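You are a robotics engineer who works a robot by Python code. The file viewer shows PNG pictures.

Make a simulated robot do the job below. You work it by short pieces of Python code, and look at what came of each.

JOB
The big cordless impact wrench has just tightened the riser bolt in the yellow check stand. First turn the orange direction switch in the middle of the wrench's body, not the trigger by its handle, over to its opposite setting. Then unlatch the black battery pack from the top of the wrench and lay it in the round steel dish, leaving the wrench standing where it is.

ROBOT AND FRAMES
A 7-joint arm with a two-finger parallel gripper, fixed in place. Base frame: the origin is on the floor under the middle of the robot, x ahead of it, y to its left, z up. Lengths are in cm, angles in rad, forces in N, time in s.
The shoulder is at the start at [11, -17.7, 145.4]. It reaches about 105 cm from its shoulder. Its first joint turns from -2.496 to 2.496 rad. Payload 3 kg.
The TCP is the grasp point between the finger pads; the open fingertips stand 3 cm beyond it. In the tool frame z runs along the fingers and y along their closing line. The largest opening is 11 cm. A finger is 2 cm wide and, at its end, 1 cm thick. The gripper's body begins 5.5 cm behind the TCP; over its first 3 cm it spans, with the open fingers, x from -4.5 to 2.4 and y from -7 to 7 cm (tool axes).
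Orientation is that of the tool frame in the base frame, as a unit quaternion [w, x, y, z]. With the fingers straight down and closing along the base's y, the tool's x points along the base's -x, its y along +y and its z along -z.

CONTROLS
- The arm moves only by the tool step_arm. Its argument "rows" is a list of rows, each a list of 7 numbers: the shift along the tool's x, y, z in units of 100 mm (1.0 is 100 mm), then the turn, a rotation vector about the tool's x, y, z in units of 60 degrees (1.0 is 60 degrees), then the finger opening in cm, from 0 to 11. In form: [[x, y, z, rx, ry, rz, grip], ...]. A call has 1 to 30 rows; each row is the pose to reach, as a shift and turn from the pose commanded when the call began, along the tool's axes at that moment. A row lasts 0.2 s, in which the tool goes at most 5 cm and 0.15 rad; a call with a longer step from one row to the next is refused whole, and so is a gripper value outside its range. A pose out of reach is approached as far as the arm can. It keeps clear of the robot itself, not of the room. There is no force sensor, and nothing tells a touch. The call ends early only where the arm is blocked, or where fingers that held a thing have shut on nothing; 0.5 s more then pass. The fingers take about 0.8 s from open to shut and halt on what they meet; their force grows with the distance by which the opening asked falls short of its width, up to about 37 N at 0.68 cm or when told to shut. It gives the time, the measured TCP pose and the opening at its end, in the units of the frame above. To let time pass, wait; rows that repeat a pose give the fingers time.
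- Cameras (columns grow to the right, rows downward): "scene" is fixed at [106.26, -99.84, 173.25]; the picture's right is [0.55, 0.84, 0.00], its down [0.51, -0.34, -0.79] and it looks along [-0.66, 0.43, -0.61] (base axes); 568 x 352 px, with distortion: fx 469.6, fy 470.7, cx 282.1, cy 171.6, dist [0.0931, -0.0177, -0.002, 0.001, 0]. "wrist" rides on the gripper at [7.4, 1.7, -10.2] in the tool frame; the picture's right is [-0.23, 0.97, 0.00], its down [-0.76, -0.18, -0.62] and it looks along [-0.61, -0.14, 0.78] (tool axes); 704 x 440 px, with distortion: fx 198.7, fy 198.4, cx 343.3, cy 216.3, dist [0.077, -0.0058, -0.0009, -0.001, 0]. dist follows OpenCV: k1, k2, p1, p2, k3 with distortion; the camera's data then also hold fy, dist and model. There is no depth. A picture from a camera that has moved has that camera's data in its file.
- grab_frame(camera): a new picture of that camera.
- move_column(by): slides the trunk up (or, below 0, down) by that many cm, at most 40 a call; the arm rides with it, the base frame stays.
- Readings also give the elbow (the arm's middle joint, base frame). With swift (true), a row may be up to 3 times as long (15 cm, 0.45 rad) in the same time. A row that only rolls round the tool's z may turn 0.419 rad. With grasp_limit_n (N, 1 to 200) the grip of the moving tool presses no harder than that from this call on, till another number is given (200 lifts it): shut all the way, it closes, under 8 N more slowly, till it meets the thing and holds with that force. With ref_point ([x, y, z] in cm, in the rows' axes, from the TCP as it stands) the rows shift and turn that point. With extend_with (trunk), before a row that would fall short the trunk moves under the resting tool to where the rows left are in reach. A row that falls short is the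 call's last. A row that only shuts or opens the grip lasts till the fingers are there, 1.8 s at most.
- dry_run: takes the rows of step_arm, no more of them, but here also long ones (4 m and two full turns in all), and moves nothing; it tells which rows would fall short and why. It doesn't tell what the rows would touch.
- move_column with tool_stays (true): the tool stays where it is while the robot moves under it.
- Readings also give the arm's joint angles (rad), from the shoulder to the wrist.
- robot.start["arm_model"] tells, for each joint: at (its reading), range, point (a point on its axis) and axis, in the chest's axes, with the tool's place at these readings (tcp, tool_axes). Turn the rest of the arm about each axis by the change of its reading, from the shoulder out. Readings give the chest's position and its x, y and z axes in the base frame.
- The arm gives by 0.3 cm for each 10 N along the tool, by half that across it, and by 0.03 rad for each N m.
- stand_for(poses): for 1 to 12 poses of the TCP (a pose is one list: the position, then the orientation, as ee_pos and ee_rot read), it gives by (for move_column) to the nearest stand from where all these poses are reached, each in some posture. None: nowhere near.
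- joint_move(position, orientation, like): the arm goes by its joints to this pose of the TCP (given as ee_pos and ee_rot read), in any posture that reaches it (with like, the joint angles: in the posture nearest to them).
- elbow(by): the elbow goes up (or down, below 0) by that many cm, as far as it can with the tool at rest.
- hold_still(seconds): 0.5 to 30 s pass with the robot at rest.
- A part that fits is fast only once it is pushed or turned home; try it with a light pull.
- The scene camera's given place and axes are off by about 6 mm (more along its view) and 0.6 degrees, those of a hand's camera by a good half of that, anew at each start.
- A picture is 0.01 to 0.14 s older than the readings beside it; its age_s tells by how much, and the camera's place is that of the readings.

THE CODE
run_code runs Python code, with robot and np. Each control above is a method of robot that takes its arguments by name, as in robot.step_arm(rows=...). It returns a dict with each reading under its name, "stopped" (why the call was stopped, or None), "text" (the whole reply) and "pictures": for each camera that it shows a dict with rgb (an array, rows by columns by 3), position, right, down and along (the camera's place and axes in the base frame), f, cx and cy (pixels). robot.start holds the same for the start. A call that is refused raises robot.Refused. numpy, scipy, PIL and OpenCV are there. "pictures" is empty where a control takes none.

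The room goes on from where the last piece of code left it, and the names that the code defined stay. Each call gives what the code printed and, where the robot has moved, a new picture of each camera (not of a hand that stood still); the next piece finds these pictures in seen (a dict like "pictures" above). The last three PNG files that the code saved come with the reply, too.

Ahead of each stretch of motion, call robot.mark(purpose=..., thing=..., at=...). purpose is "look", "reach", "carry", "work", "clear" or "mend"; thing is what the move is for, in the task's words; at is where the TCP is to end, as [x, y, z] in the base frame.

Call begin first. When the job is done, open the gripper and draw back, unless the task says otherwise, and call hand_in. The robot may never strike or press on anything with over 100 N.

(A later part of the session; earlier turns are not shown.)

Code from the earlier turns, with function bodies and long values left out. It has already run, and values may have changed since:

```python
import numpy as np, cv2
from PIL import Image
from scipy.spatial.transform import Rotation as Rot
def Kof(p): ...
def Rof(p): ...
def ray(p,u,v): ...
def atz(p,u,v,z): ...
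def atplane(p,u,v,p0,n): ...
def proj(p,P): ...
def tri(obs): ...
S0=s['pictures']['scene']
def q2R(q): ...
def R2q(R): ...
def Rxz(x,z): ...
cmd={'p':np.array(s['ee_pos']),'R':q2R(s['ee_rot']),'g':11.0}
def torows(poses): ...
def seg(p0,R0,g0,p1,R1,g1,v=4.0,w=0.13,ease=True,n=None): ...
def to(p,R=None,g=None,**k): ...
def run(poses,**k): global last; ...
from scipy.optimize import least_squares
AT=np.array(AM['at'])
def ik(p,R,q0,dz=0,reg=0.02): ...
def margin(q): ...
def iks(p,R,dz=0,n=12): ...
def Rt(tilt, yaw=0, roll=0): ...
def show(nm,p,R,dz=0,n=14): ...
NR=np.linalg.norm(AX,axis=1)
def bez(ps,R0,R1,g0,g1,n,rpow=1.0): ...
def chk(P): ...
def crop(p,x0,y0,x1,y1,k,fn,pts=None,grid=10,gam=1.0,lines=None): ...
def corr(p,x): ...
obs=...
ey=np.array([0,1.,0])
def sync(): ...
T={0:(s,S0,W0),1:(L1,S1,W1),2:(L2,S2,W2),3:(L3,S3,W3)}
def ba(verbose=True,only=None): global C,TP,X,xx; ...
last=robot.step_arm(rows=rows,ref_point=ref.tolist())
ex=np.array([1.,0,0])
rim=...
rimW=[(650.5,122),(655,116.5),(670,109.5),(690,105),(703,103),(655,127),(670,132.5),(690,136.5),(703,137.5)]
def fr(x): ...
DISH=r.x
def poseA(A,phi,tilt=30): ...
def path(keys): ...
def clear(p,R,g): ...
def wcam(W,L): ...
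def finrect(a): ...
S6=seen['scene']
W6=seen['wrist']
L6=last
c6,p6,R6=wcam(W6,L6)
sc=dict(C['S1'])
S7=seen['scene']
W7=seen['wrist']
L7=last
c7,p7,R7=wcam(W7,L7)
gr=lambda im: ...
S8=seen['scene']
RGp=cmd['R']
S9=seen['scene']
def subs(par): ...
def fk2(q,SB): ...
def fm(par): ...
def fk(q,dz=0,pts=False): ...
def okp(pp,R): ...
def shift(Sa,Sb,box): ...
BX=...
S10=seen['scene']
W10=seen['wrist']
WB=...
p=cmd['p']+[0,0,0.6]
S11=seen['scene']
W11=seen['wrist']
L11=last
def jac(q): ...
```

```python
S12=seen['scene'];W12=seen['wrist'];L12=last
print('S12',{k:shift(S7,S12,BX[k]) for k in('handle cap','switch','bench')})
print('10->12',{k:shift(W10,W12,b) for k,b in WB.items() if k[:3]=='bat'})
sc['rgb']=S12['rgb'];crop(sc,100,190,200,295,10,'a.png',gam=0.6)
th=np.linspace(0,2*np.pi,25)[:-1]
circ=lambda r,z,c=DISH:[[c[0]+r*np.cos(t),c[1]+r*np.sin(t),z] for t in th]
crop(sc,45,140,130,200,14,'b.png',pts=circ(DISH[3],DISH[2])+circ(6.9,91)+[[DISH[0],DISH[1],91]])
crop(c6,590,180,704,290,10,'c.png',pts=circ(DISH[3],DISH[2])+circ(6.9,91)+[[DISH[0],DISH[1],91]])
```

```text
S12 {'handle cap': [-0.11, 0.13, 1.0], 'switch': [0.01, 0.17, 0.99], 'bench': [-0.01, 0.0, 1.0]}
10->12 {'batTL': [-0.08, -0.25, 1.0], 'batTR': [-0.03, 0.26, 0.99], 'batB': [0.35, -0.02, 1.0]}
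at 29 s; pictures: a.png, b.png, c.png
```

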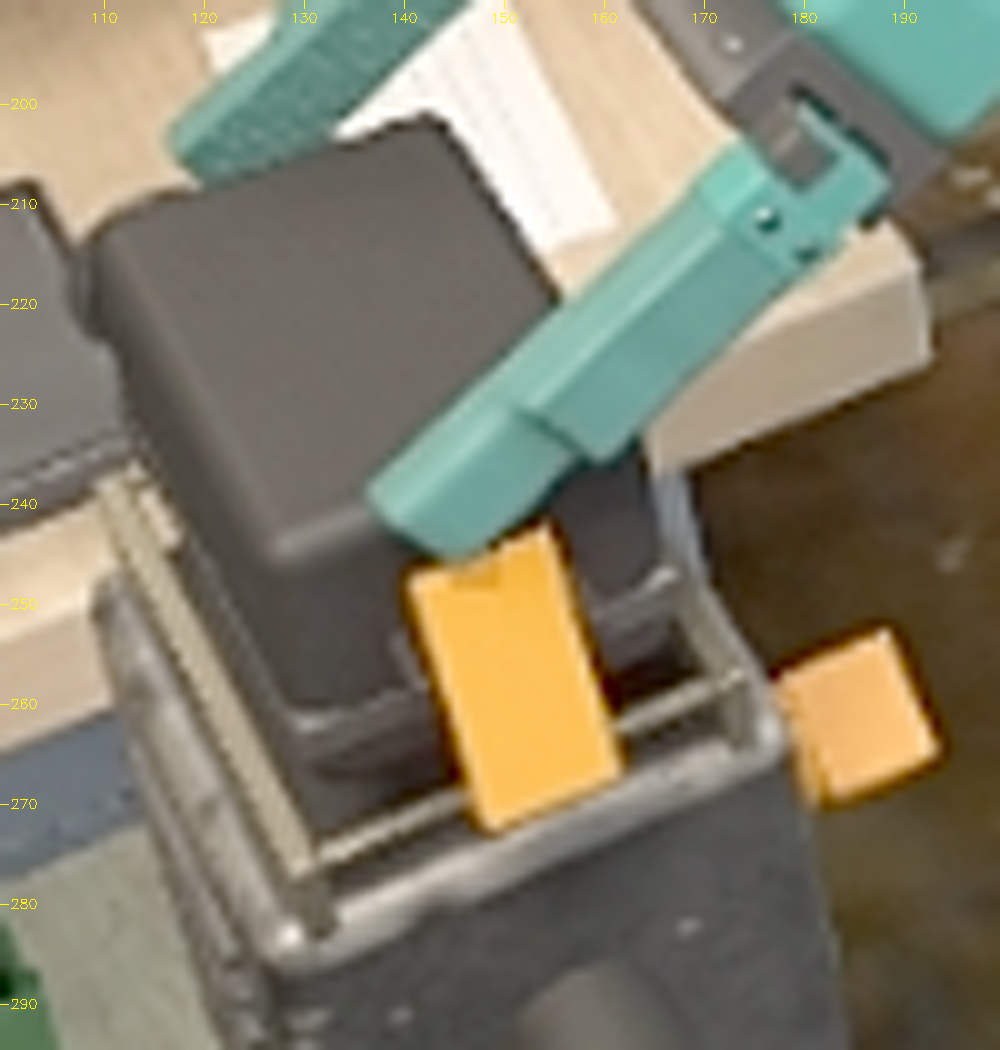

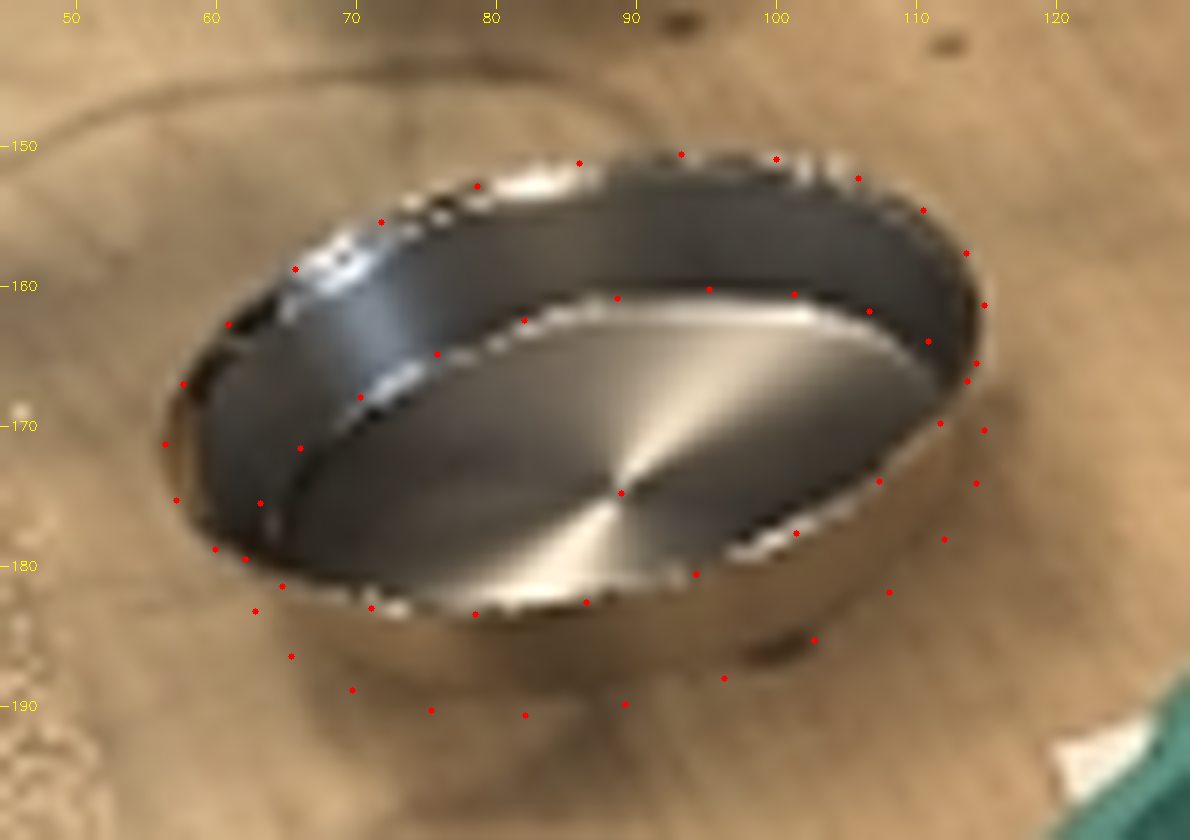

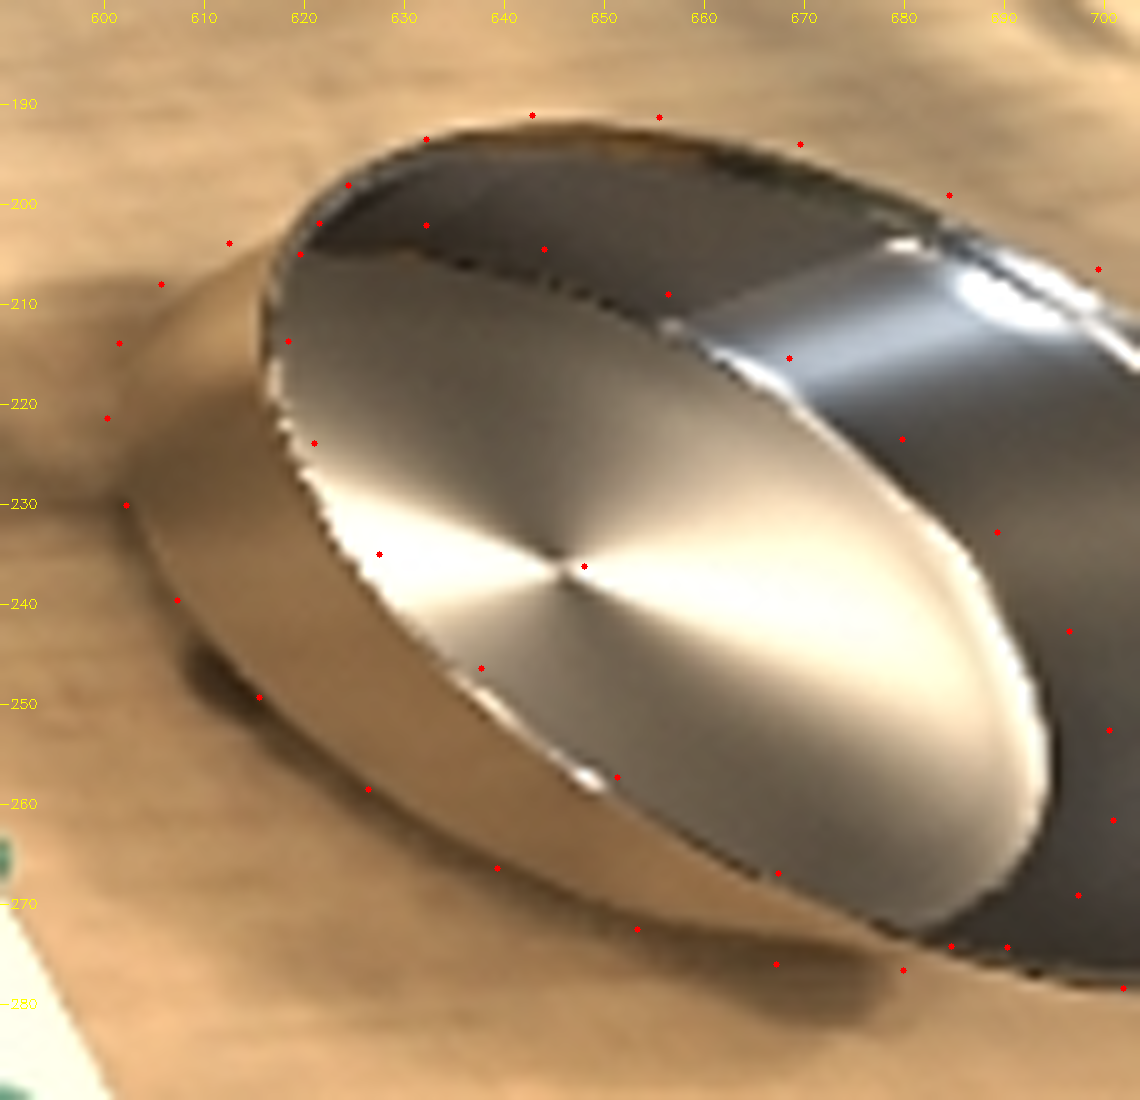

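```python
DC,res=tri([(C['S1'],88.8,174.7),(c6,645.8,236.5)]);print(DC,res)
OFF=np.array([0.02,-1.7,-8.2])   # pack's bottom centre from the TCP at yaw 0
def bpose(bottom,yaw):
    Z=Rot.from_euler('z',yaw,degrees=True);return np.array(bottom,float)-Z.apply(OFF),Z*RGp
YAW=-36
aim=np.array([-9.8,-87.1,97.0])-Rot.from_euler('z',YAW,degrees=True).apply([0.55,0,0])
b0=cmd['p']+OFF;print(b0)
keys=[(2,b0+[0,0,1.3],0),(4,b0+[-0.2,0,4.2],0),(6,b0+[-2.5,0,5.8],-2),(9,[32,-88.1,115.3],-8),(13,[18,-88,113.5],-17.5),(17,[4,-87.6,108.5],-27),(20,[-5,-87.1,103.2],-33),(23,aim+[0.7,0,1.6],-35.6),(25,aim,YAW)]
PP=path([(i,*bpose(b,y),0) for i,b,y in keys])
print(chk(PP),robot.dry_run(rows=torows(PP+[(*bpose(aim-[0,0,k],YAW),0) for k in (3,6.3)]))['text'])
q=np.array(last['joint angles']);dp=fk(q)[0]-last['ee_pos']
for p_,R_,g_ in PP[1::3]:
    q,e=ik(p_+dp,R_,q,reg=0.3);print(p_,q,round(e,2),fk(q,pts=True)[3])
```

```text
[-10.27 -87.14  90.73] [0.11236802530600719, 0.11236802530598085]
[ 43.01 -88.05 109.32]
(np.float64(3.73), 0.043) every row is in reach
[ 42.99 -86.35 118.82] [ 1.59  0.32 -0.55  0.27 -1.15 -0.42 -2.69] 0.0 [ 33.32 -48.08 117.93]
[ 42.01 -86.35 122.75] [ 1.62  0.35 -0.57  0.28 -1.14 -0.45 -2.72] 0.0 [ 32.78 -48.54 119.87]
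[ 35.39 -86.4  123.48] [ 1.68  0.32 -0.62  0.31 -1.25 -0.46 -2.81] 0.0 [ 31.06 -47.27 119.04]
[ 25.54 -86.4  122.93] [ 1.73  0.29 -0.63  0.37 -1.31 -0.45 -2.98] 0.0 [ 29.09 -46.07 117.02]
[ 15.01 -86.33 120.82] [ 1.85  0.27 -0.63  0.38 -1.33 -0.44 -3.  ] 0.97 [ 25.82 -46.91 115.76]
[  4.75 -86.08 116.7 ] [ 2.01  0.23 -0.63  0.38 -1.32 -0.4  -3.  ] 1.27 [ 21.56 -47.85 114.24]
[ -4.09 -85.66 111.4 ] [ 2.2   0.19 -0.63  0.36 -1.28 -0.34 -3.  ] 0.52 [ 16.63 -48.58 112.77]
[ -8.57 -85.38 106.8 ] [ 2.28  0.17 -0.58  0.34 -1.18 -0.31 -2.99] 0.0 [ 13.53 -48.94 110.61]
at 29 s; pictures: scene, wrist
```

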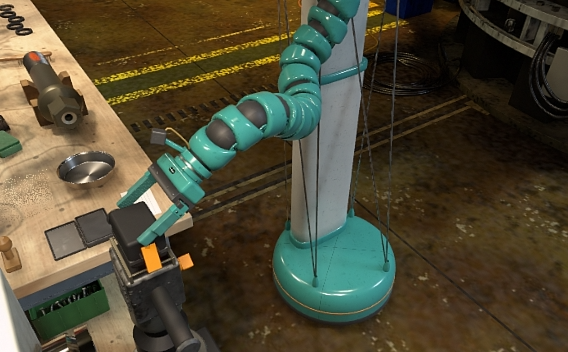

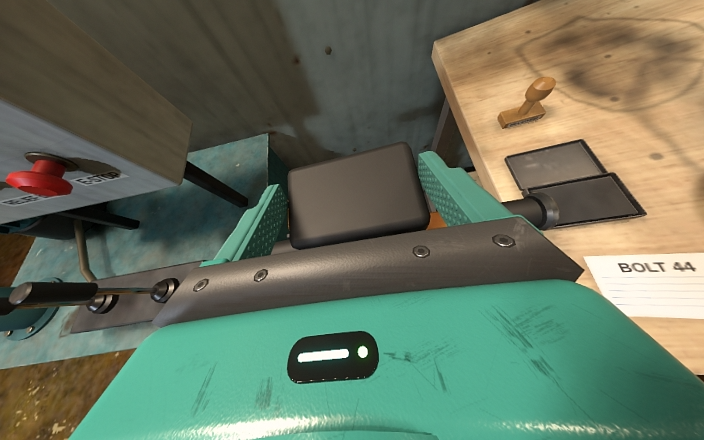

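```python
YAW=-40
aim=np.array([-10.05,-87.12,97.0])-Rot.from_euler('z',YAW,degrees=True).apply([0.55,0,0])
keys=[(2,b0+[0,0,1.3],0),(4,b0+[-0.2,0,4.2],0),(6,b0+[-2.5,-0.5,5.6],-2.5),(9,[32,-90.3,115.0],-10),(13,[18,-91.3,112.5],-21),(17,[4,-90,107.5],-31),(20,[-5,-88.1,102.7],-37),(23,aim+[0.7,-0.1,1.6],-39.6),(25,aim,YAW)]
PP=path([(i,*bpose(b,y),0) for i,b,y in keys])
t=robot.dry_run(rows=torows(PP+[(*bpose(aim-[0,0,k],YAW),0) for k in (3,6.5)]))['text'];print(chk(PP),t)
if 'every row' in t:
    robot.mark(purpose='carry',thing='black battery pack to the round steel dish',at=bpose(aim-[0,0,6],YAW)[0].tolist())
    run(PP)
```

```text
(np.float64(3.74), 0.049) every row is in reach
time_s: 35.5
ee_pos: [-9.27, -85.33, 105.14]
ee_rot: [-0.446, -0.357, 0.789, -0.227]
gripper_width: 10.02
joint angles: [1.991, 0.195, -0.34, 0.387, -0.929, -0.374, -2.843]
elbow: [12.11, -51.03, 108.21]
joints allow a turn about the tool's z of: [5.76, -0.175]
trunk travel left (down, up): [-76.1, 12.9]
chest position: [0.01, -0.63, 137.02]
chest axes: [[1.0, 0.0, 0.0002], [0.0, 1.0, 0.0042], [-0.0002, -0.0042, 1.0]]
err [ 0.12  0.12 -0.06] [-0.19 -0.2   0.01]
at 36 s; pictures: scene, wrist
```

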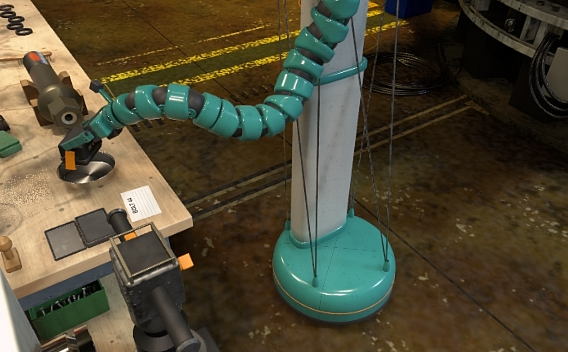

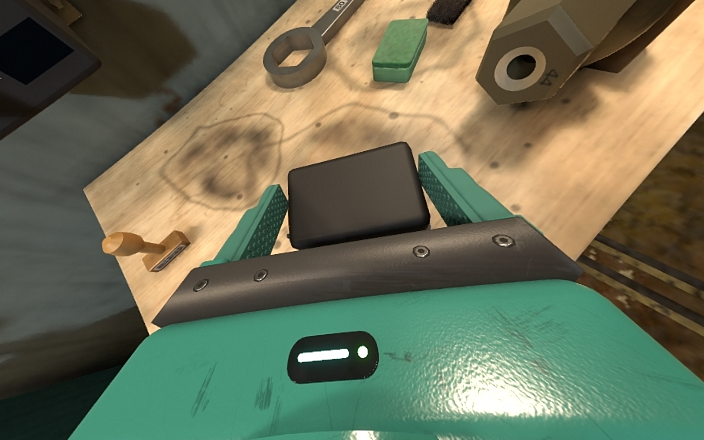

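```python
S13=seen['scene'];W13=seen['wrist'];L13=last
print('12->13',{k:shift(W12,W13,b) for k,b in WB.items() if k[:3]=='bat'})
c13,p13,R13=wcam(W13,L13);print(p13)
kn={'k1':(93,141.2),'k2':(112.1,142.7),'k3':(34.8,157),'k4':(61.2,209),'k5':(100.2,185.8),'k6':(150.4,177.2)}
KN=[atz(C['S1'],*uv,90) for uv in kn.values()];print(KN,proj(c13,KN))
crop(c13,280,90,560,250,5,'a.png',pts=KN,grid=20)
Z=R13*RGp.inv();bc=p13+Z.apply(OFF)
cs=[bc+Z.apply([i*4.85,j*3.35,k]) for k in (0,6.85) for i,j in[(1,1),(1,-1),(-1,-1),(-1,1)]]
hk=[bc+Z.apply([7.35,j*1.18,1.35]) for j in(1,-1)]+[bc+Z.apply([5.35,j*1.18,5.62]) for j in(1,-1)]
sc['rgb']=S13['rgb'];crop(sc,45,110,130,200,12,'b.png',pts=cs+hk,gam=0.5)
crop(sc,100,200,205,295,10,'c.png',gam=0.7)
```

```text
12->13 {'batTL': None, 'batTR': None, 'batB': [6.22, -1.26, 0.94]}
[ -9.3  -85.35 105.13]
[array([-27.84, -81.12,  90.  ]), array([-23.92, -76.46,  90.  ]), array([-28.36, -97.63,  90.  ]), array([ -0.73, -96.89,  90.  ]), array([ -4.82, -85.8 ,  90.  ]), array([ -1.06, -72.87,  90.  ])] [[494.74 163.1 ]
 [515.92 206.24]
 [392.2  112.99]
 [276.09 243.44]
 [347.86 274.18]
 [418.42 401.5 ]]
at 36 s; pictures: a.png, b.png, c.png
```

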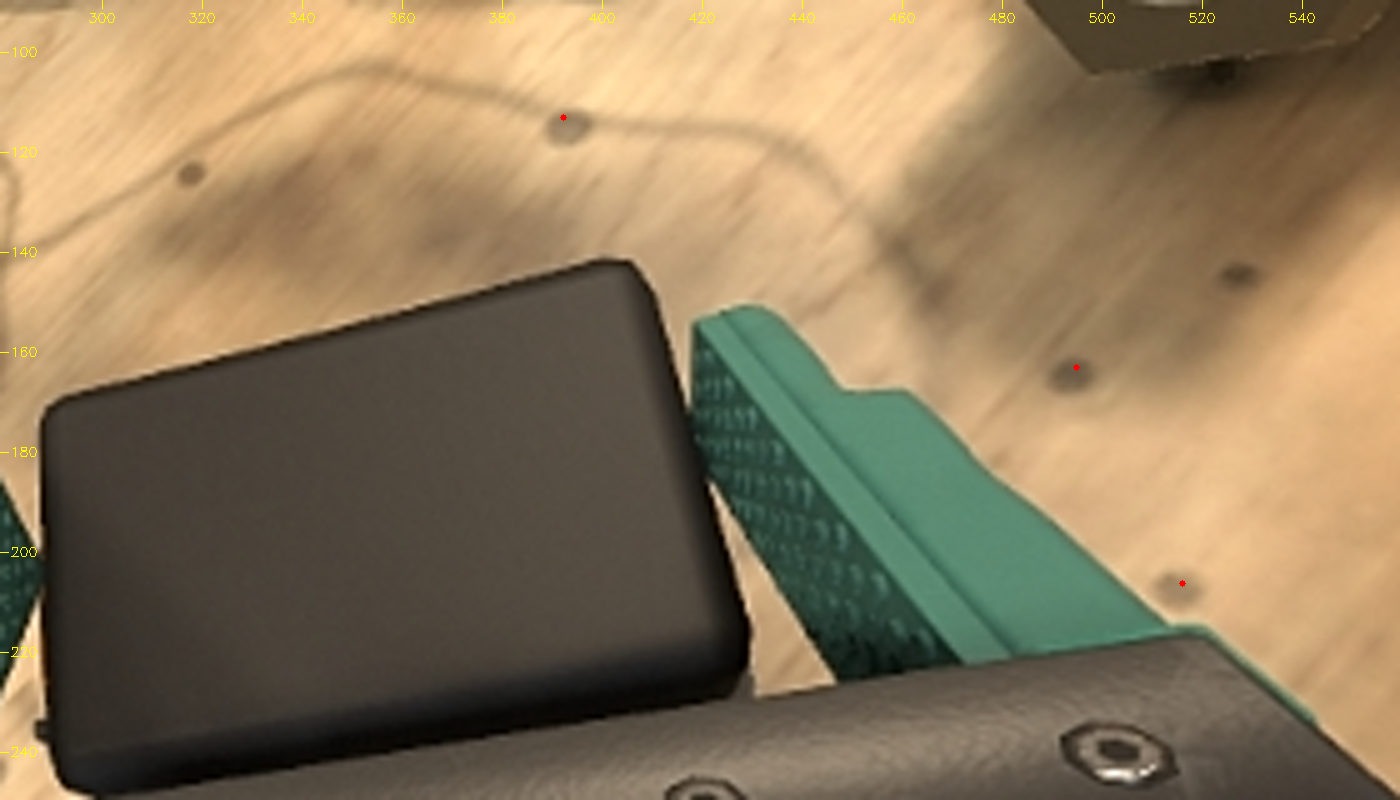

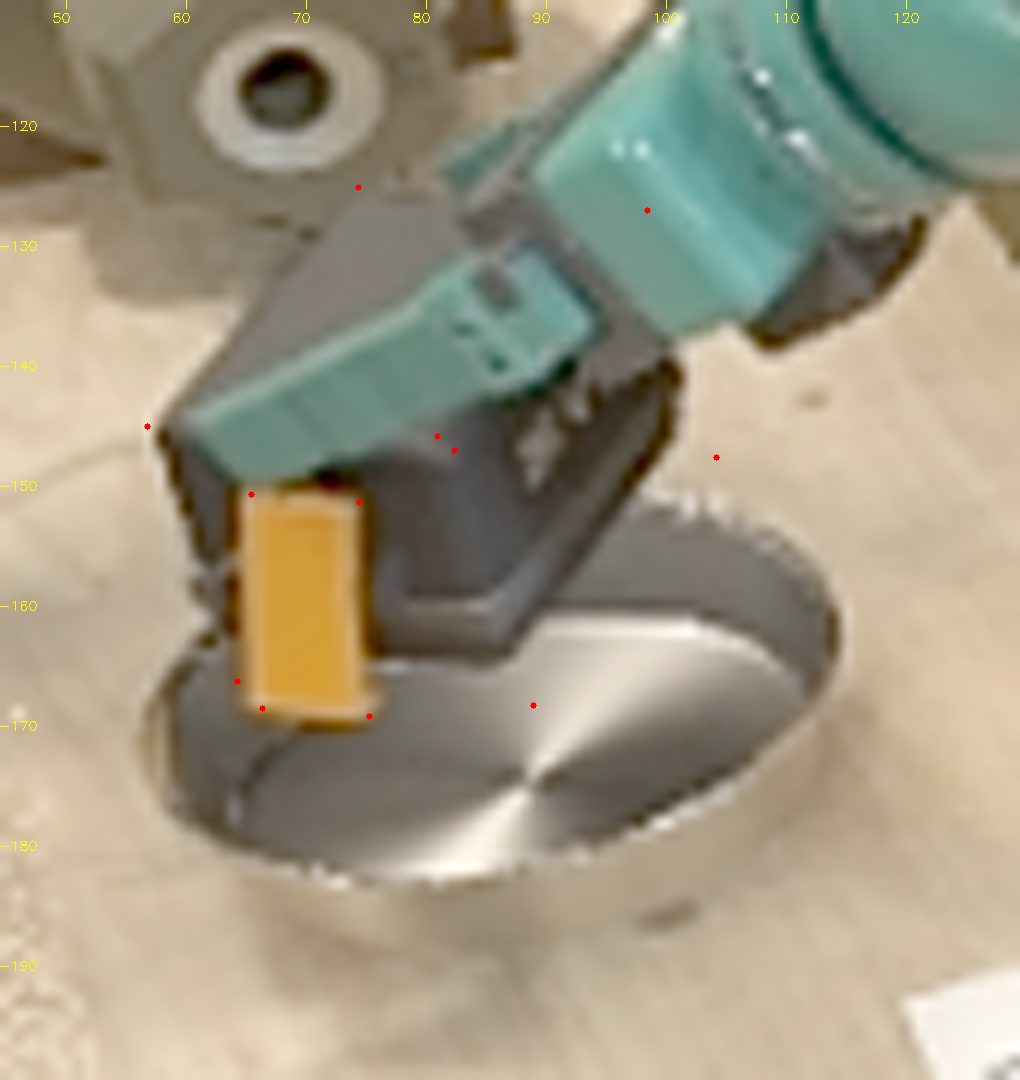

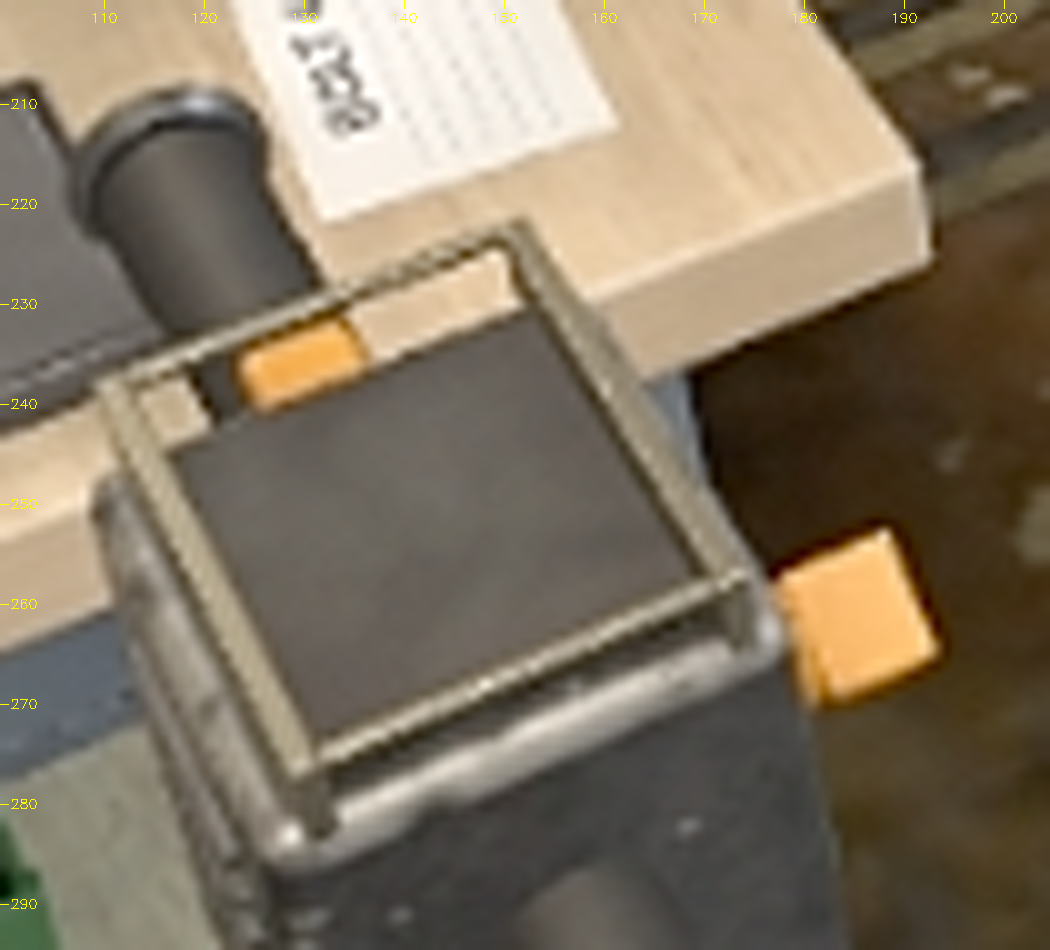

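```python
def blob(p,uv,r):
    g=cv2.cvtColor(p['rgb'],cv2.COLOR_RGB2GRAY).astype(np.float32)
    d=cv2.GaussianBlur(g,(0,0),r)-cv2.GaussianBlur(g,(0,0),2*r)
    u,v=int(round(uv[0])),int(round(uv[1]));w=d[v-4:v+5,u-4:u+5];j,i=np.unravel_index(w.argmin(),w.shape);u+=i-4;v+=j-4
    f=lambda a,b,c:0.5*(a-c)/(a-2*b+c)
    return (float(u+f(*d[v,u-1:u+2])),float(v+f(*d[v-1:v+2,u]))),float(d[v,u])
K7=atz(c13,317.7,124.5,90.1)
for k,P_ in list(zip(kn,KN))+[('k7',K7)]:
    out={}
    for v,cam,r in [('S1',C['S1'],1.3),('W6',c6,2),('W7',c7,2),('W13',c13,2.6)]:
        uv=proj(cam,P_)[0]
        if 7<uv[0]<cam['rgb'].shape[1]-7 and 7<uv[1]<340:
            b,dv=blob(cam,uv,r);out[v]=(np.round(uv,1).tolist(),np.round(b,1).tolist(),round(dv,1))
    print(k,out)
crop(c7,560,120,704,280,7,'a.png',pts=KN+[K7,DC])
crop(c6,560,120,704,280,7,'b.png',pts=KN+[K7,DC])
```

```text
k1 {'S1': ([93.0, 141.2], [93.0, 141.2], -12.0), 'W13': ([494.7, 163.1], [493.8, 164.6], -21.3)}
k2 {'S1': ([112.1, 142.7], [112.2, 142.9], -9.1), 'W13': ([515.9, 206.2], [515.8, 206.6], -11.0)}
k3 {'S1': ([34.8, 157.0], [35.1, 156.9], -20.4), 'W13': ([392.2, 113.0], [393.5, 114.5], -25.1)}
k4 {'S1': ([61.2, 209.0], [61.3, 209.4], -22.3), 'W6': ([557.5, 196.1], [554.9, 197.0], -24.0), 'W7': ([568.1, 188.9], [566.2, 190.3], -21.3), 'W13': ([276.1, 243.4], [271.7, 242.1], -22.7)}
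k5 {'S1': ([100.2, 185.8], [100.4, 185.9], -16.3), 'W6': ([614.6, 247.3], [611.6, 248.1], -25.5), 'W7': ([631.0, 242.1], [628.6, 243.5], -21.3), 'W13': ([347.9, 274.2], [352.0, 278.8], -1.8)}
k6 {'S1': ([150.4, 177.2], [150.4, 177.3], -14.8), 'W6': ([648.2, 332.0], [643.8, 332.3], -13.1), 'W7': ([667.0, 332.0], [664.9, 333.3], -21.1)}
k7 {'W6': ([623.6, 145.8], [619.8, 145.4], -16.2), 'W7': ([643.7, 133.0], [641.0, 133.1], -15.8), 'W13': ([317.7, 124.5], [317.3, 123.8], -15.1)}
at 36 s; pictures: a.png, b.png
```

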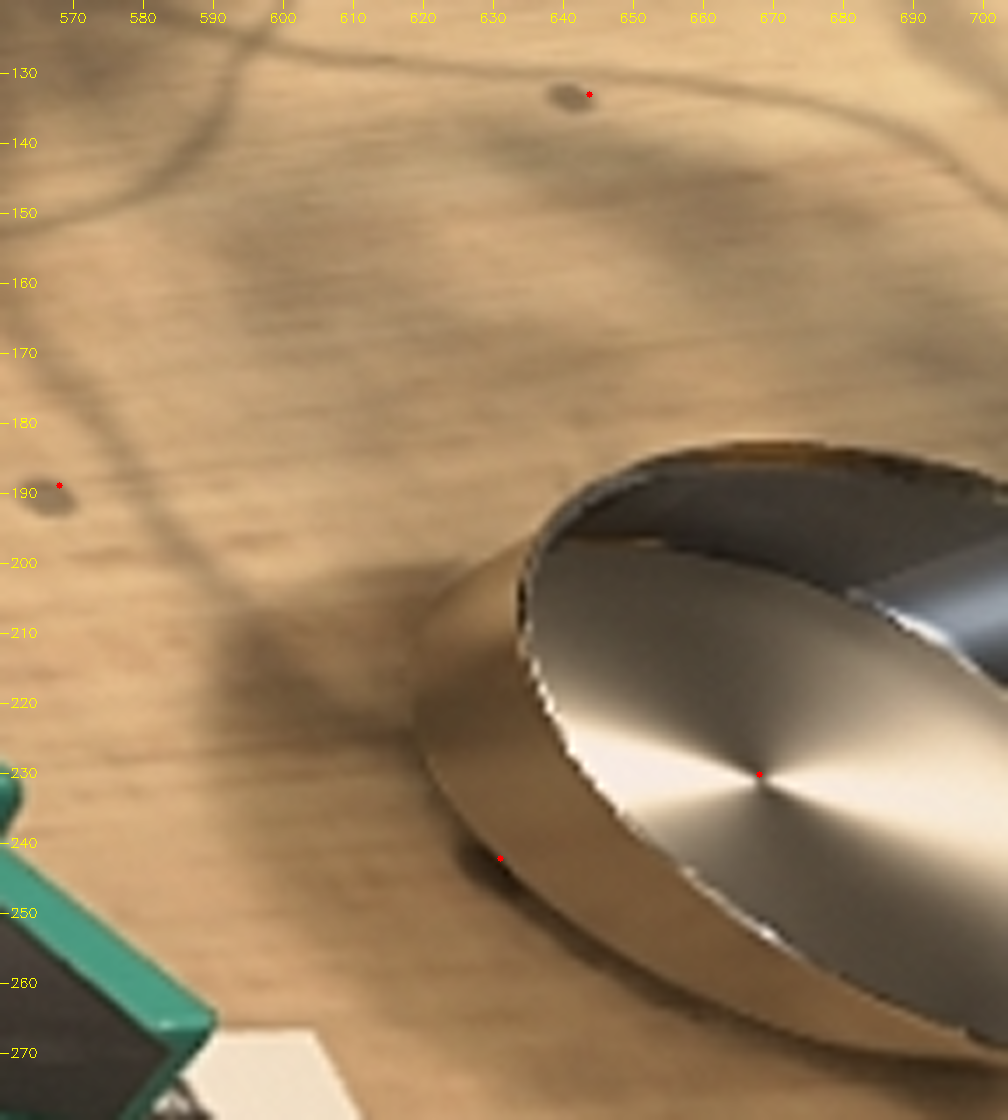

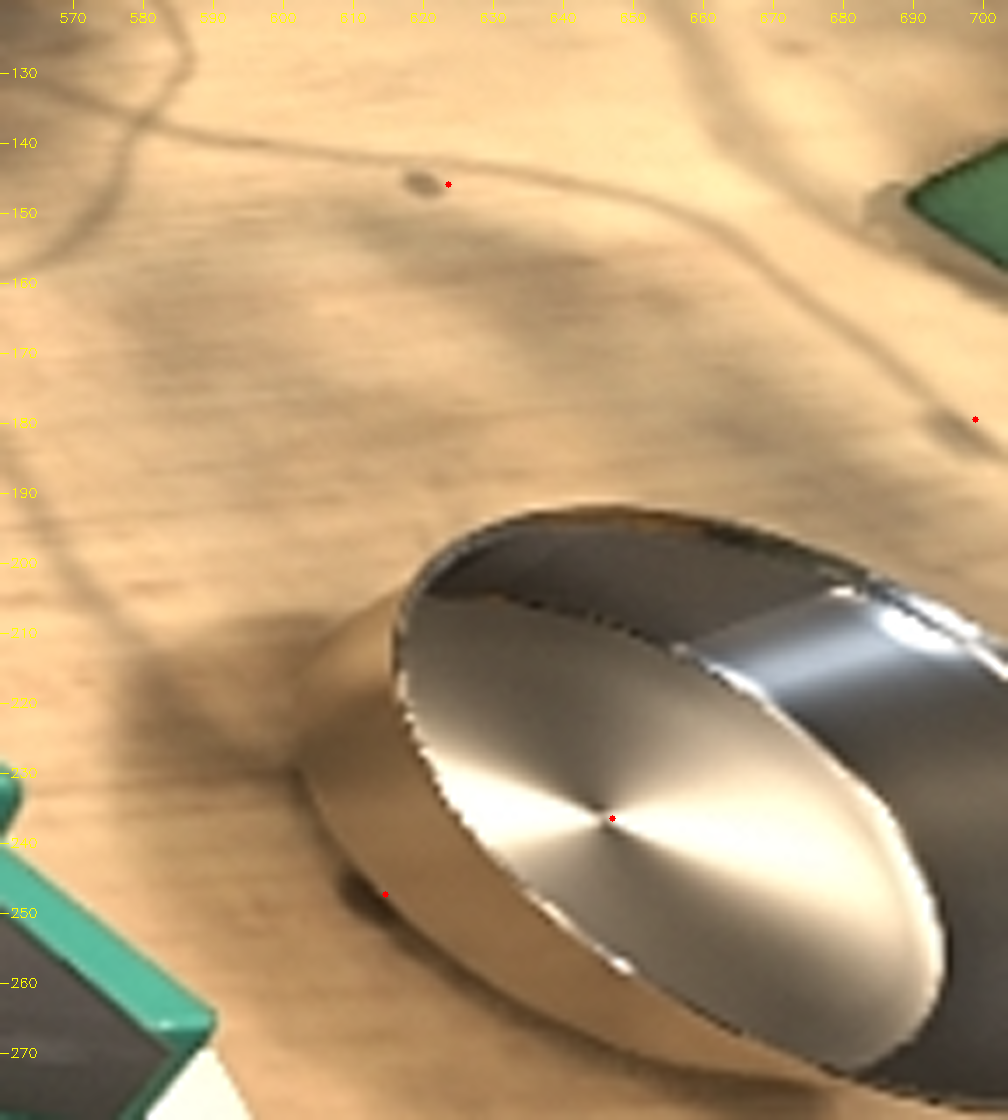

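```python
T[6]=(L6,S6,W6);T[7]=(L7,S7,W7);T[13]=(L13,S13,W13)
obs['knot'].update({'S1':(61.3,209.3),'W6':(554.9,197.0),'W7':(566.2,190.3)})
obs.update({'k1':{'S1':(93,141.2),'W13':(493.8,164.6)},'k2':{'S1':(112.2,142.8),'W13':(515.2,207.2)},'k3':{'S1':(35,157),'W13':(393.3,115),'W6':(695.5,180.5)},'k6':{'S1':(150.4,177.3),'W6':(643.8,332.3),'W7':(664.9,333.3)},'k7':{'W6':(619.8,145.7),'W7':(641,133.4),'W13':(317.7,124.4)},'dc':{'S1':(88.8,174.7),'W6':(645.8,236.5),'W7':(668,230.7)}})
obs['lug'].update({'W6':(295.5,235.5)});obs['tab'].update({'W6':(292.8,224.5)})
ba(only=['knot','k1','k2','k3','k6','k7','dc','paper1','paper2','tab'])
rim6=[(615.7,213),(620,201),(630,194),(646,191.6),(665,194.5),(685,201.5),(703,211),(617.5,222),(622,233),(630,243.5),(648,258.5),(665,268),(680,274),(700,278.5)]
def fr(x): return [np.linalg.norm(atz(C[v],*uv,x[2])[:2]-x[:2])-x[3] for v,l in[('S1',rim),('W1',rimW),('W6',rim6)] for uv in l]
r=least_squares(fr,[-10,-87,94,7.5]);print('rim',r.x,np.abs(r.fun).max());DISH=r.x
print('floor r',[round(np.linalg.norm(atz(C['W6'],*uv,X['dc'][2])-X['dc']),2) for uv in[(631,204.7),(650,209.5),(668,218),(686,234.5),(694.3,255),(690,268),(682,272.5)]])
# pack in the hand
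p13,R13=TP[13];Z=Rot.from_euler('z',YAW,degrees=True)
loc=lambda P:Z.inv().apply(P-p13)
print('top outline',[loc(atz(C['W13'],*uv,p13[2]-1.6)) for uv in[(287.5,180),(289,230),(310,163.7),(390,143.5),(412.5,155),(427.5,208)]])
print('dish from TCP',loc(X['dc']),loc(np.array(DISH[:3])))
for nm,uv,xl in [('hook a',(64.8,169.7),7.35),('hook b',(75.7,170),7.35),('band top',(85.5,159.5),4.93),('band bottom',(87,164.5),4.9)]:
    print(nm,loc(atplane(C['S1'],*uv,p13+Z.apply([xl,0,0]),Z.apply([1,0,0]))))
print('wrench top',atplane(C['S1'],135,237.7,[38.0,0,0],ex),atplane(C['W2'],342,34,X['socket'],ey))
```

```text
scene [ 0.56 -0.5  -1.87] [-0.14  0.3  -0.37] wrist [-0.3   0.33  0.29] [-0.13 -0.02 -0.06]
tool res [-0.03 -0.85  0.23  0.08  0.14 -1.61  0.15 -0.86  0.37 -0.42  0.17 -0.59
 -0.23 -0.54 -0.26  0.01  0.    0.12  0.42  0.12  0.47 -1.1   0.76 -0.17
 -0.23 -0.76 -0.06 -0.21  0.22  0.85 -0.22  1.13  0.92  0.03]
0 [ 68.84 -23.9  120.67] [-0.04 -0.   -0.05] [-0.04 -0.03 -0.01]
1 [ 43.47 -64.12 109.07] [-0.16 -0.13 -0.03] [-0.01 -0.06 -0.13]
2 [ 43.22 -73.02 101.44] [-0.03 -0.    0.02] [-0.17  0.02 -0.05]
3 [ 42.72 -78.07 100.73] [-0.05 -0.06  0.09] [-0.05  0.02  0.08]
4 [ 43.06 -77.9  100.71] [-0.28  0.   -0.06] [-0.05 -0.08  0.07]
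6 [ 45.09 -86.71 116.57] [-0.15 -0.11  0.02] [ 0.07  0.08 -0.04]
7 [ 43.76 -86.49 116.32] [-0.06 -0.07 -0.01] [0.13 0.17 0.23]
13 [ -9.34 -85.36 105.15] [-0.07 -0.03  0.01] [0.06 0.06 0.01]
tab [ 49.15 -86.94 113.38] {'W1': [0.2, -0.5], 'S1': [0.0, 0.1], 'W4': [0.0, 0.8], 'W6': [0.2, -0.2]}
paper1 [  1.15 -82.37  90.04] {'W1': [0.1, 0.0], 'S1': [-0.1, 0.2]}
paper2 [ 14.64 -75.87  90.08] {'W1': [0.0, 0.1], 'S1': [-0.1, -0.1]}
knot [ -0.69 -96.75  89.77] {'W1': [0.1, 0.3], 'S1': [0.4, 0.1], 'W6': [0.0, -0.3], 'W7': [-0.0, -0.4]}
k1 [-27.86 -81.01  89.75] {'S1': [0.1, 0.2], 'W13': [0.0, -0.1]}
k2 [-24.02 -76.31  89.71] {'S1': [0.1, 0.0], 'W13': [-0.0, -0.1]}
k3 [-28.46 -97.4   89.71] {'S1': [0.4, 0.1], 'W13': [-0.0, -0.4], 'W6': [-0.1, 0.0]}
k6 [ -9.9  -70.89  82.56] {'S1': [-0.7, 1.3], 'W6': [0.0, 0.3], 'W7': [0.2, 0.0]}
k7 [ -20.21 -107.62   89.77] {'W6': [0.1, -0.2], 'W7': [-0.1, -0.2], 'W13': [0.2, 0.2]}
dc [-11.48 -87.06  89.98] {'S1': [-0.6, -0.1], 'W6': [0.0, 0.1], 'W7': [-0.0, 0.2]}
rim [-10.02 -86.99  93.91   7.52] 0.2263125655412601
floor r [np.float64(6.61), np.float64(6.64), np.float64(6.85), np.float64(6.75), np.float64(6.55), np.float64(6.59), np.float64(6.59)]
top outline [array([ 4.94, -3.97, -1.6 ]), array([ 4.88,  0.32, -1.6 ]), array([ 2.94, -5.01, -1.6 ]), array([-3.48, -4.98, -1.6 ]), array([-4.78, -3.51, -1.6 ]), array([-4.74,  0.65, -1.6 ])]
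dish from TCP [ -0.55  -2.68 -15.17] [  0.53  -1.68 -11.25]
hook a [ 7.35 -3.34 -7.41]
hook b [ 7.35 -0.4  -7.21]
band top [ 4.93  1.57 -5.39]
band bottom [ 4.9   1.52 -7.06]
wrench top [ 38.   -87.84 107.65] [ 48.38 -83.91 107.65]
at 36 s; pictures: none, as the robot has not moved
```

```python
pt=cmd['p']+Z.apply([-0.13,0,0])+[0,0,98.9-105.15]
PP=path([(2,pt+[0,0,3.8],cmd['R'],0),(5,pt+[0,0,1.1],cmd['R'],0),(7,pt+[0,0,0.35],cmd['R'],0),(9,pt,cmd['R'],0)])
t=robot.dry_run(rows=torows(PP))['text'];print(t)
if 'every row' in t:
    robot.mark(purpose='carry',thing='black battery pack into the round steel dish',at=pt.tolist())
    run(PP)
```

```text
every row is in reach
time_s: 37.5
ee_pos: [-9.11, -85.31, 99.12]
ee_rot: [-0.447, -0.359, 0.787, -0.228]
gripper_width: 10.02
joint angles: [2.03, 0.175, -0.325, 0.353, -0.939, -0.321, -2.738]
elbow: [11.35, -49.35, 105.43]
joints allow a turn about the tool's z of: [5.585, -0.873]
trunk travel left (down, up): [-76.1, 12.9]
chest position: [0.04, -0.57, 136.94]
chest axes: [[1.0, 0.0002, -0.0002], [-0.0002, 1.0, 0.004], [0.0002, -0.004, 1.0]]
err [0.38 0.06 0.17] [-0.27  0.    0.29]
at 38 s; pictures: scene, wrist
```

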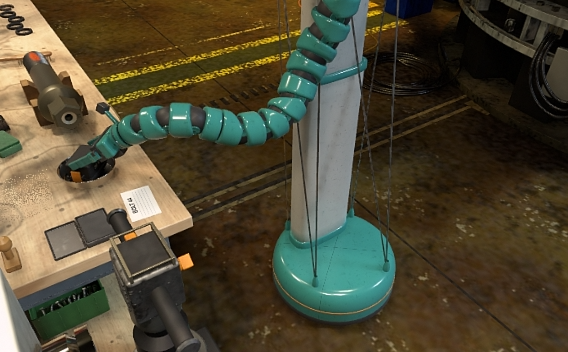

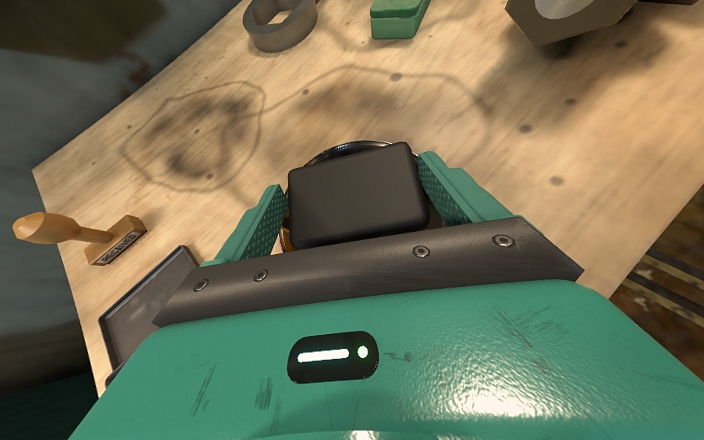

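```python
S14=seen['scene'];W14=seen['wrist'];L14=last
c14,p14,R14=wcam(W14,L14);print(p14,cmd['p'])
kk=['k1','k2','k3','k7'];uvs=[blob(c14,proj(c14,X[k])[0],3)[0] for k in kk];print(np.array(uvs),proj(c14,[X[k] for k in kk]))
def fp(d):
    c=dict(c14);c['position']=c14['position']+d[:3];c['right'],c['down'],c['along']=(Rot.from_rotvec(d[3:]).as_matrix()@Rof(c14)).T
    return np.r_[(proj(c,[X[k] for k in kk])-uvs).ravel()/0.4,d[:3]/0.15,d[3:]/0.003]
r=least_squares(fp,np.zeros(6));print(r.x[:3],np.degrees(r.x[3:]),r.fun)
# edges of the pack in the hand, before and after
def edge(W,pts,axis):
    g=cv2.cvtColor(W['rgb'],cv2.COLOR_RGB2GRAY).astype(float);o=[]
    for u,v in pts:
        l=g[v-5:v+6,u] if axis else g[v,u-5:u+6];d=np.abs(np.diff(l))**2;o.append(round(float((d*(np.arange(10)-4.5)).sum()/d.sum()+(v if axis else u)),2))
    return o
for W in (W12,W13,W14): print(edge(W,[(296,167),(300,166),(403,141)],1),edge(W,[(287,174),(287,178),(410,148)],0))
sc=dict(C['S1']);sc['rgb']=S14['rgb'];crop(sc,45,125,130,200,13,'b.png',pts=circ(DISH[3],DISH[2],DISH),gam=0.5)
crop(c14,255,115,475,270,6,'a.png',gam=0.5,pts=circ(DISH[3],DISH[2],DISH))
print(shift(S0,S14,(90,172,120,195)),shift(S0,S14,(52,166,64,184)))
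```

```text
[ -9.15 -85.36  99.06] [ -9.49 -85.37  98.95]
[[525.1  128.26]
 [556.16 180.36]
 [395.8   75.86]
 [304.8   91.14]] [[525.17 128.32]
 [556.59 180.39]
 [395.5   76.4 ]
 [305.36  92.05]]
[-0.01 -0.   -0.03] [0.14 0.02 0.09] [-0.14 -0.21  0.26  0.05 -0.86 -0.12  0.71  0.34 -0.08 -0.01 -0.22  0.79
  0.12  0.52]
[168.6, 168.02, 142.02] [287.74, 288.05, 410.27]
[167.52, 166.56, 141.54] [287.49, 287.46, 410.35]
[167.53, 166.55, 141.57] [287.51, 287.46, 410.37]
[0.45, -0.59, 0.85] [0.51, -0.87, 0.98]
at 38 s; pictures: b.png, a.png
```

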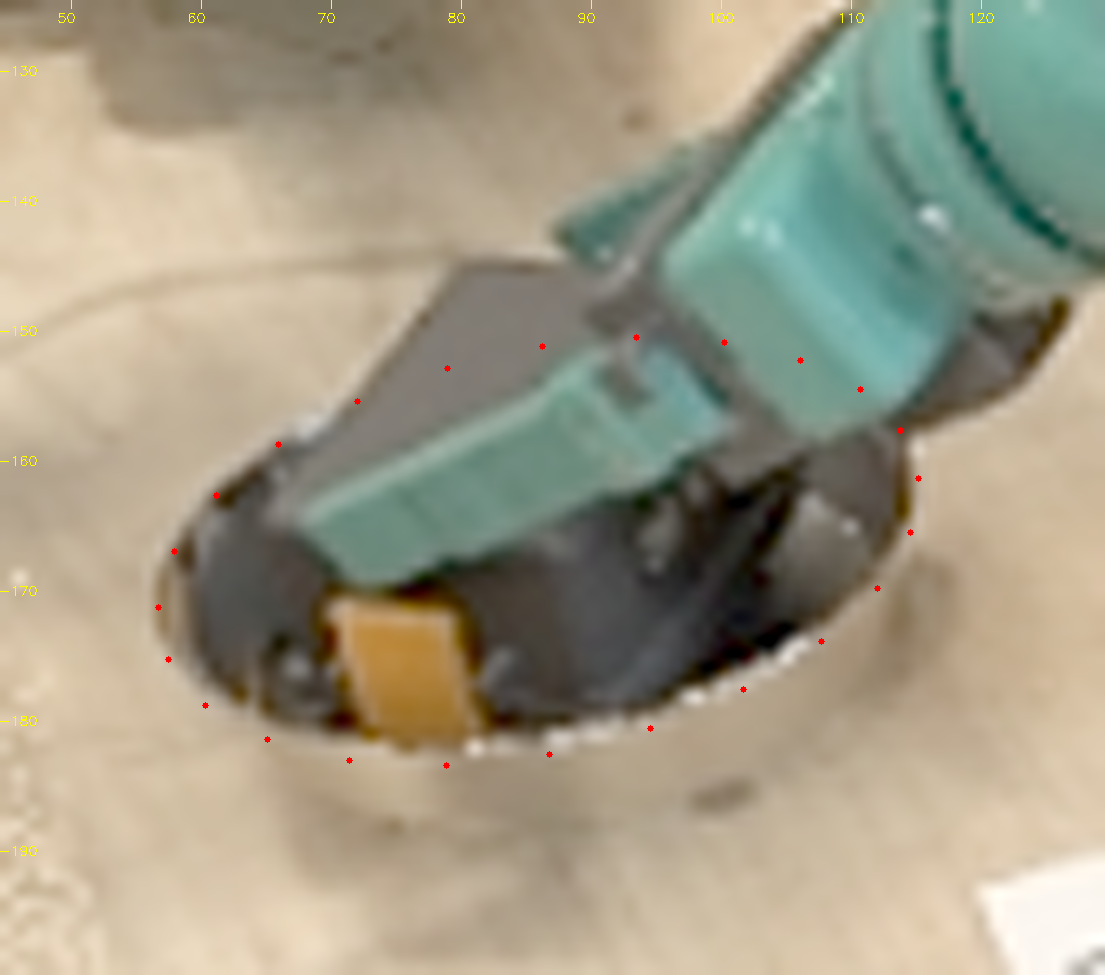

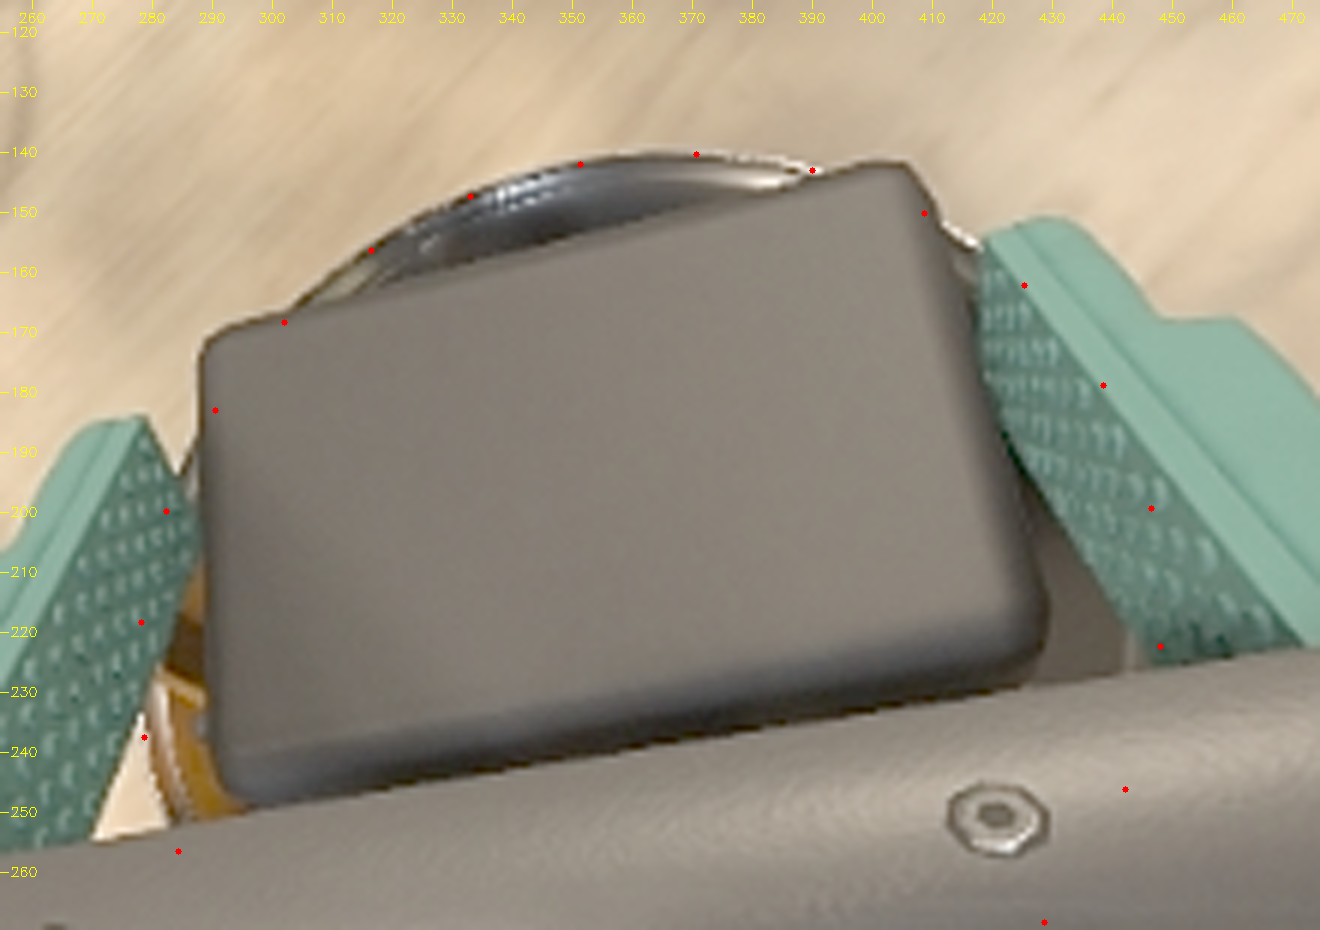

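```python
Sa=np.mean([S['rgb'].astype(float) for S in (S7,S8,S9,S10,S11,S12)],0)
Sb=np.mean([robot.grab_frame(camera='scene')['pictures']['scene']['rgb'].astype(float) for _ in range(4)],0)
up=lambda a:cv2.resize(np.clip(a,0,255).astype(np.uint8)[140:200,48:125],None,fx=10,fy=10,interpolation=cv2.INTER_CUBIC)
a,b,c_=up(Sa),up(Sb),up(S13['rgb'].astype(float));d=up(128+2*(Sb-Sa))
for im in (a,b,c_):
    for y in range(0,600,100): im[y,::8]=(0,255,255)
    for x in range(0,770,100): im[::8,x]=(0,255,255)
Image.fromarray(np.vstack([np.hstack([a,b]),np.hstack([c_,d])])).save('a.png')
```

```text
at 38 s; pictures: a.png
```

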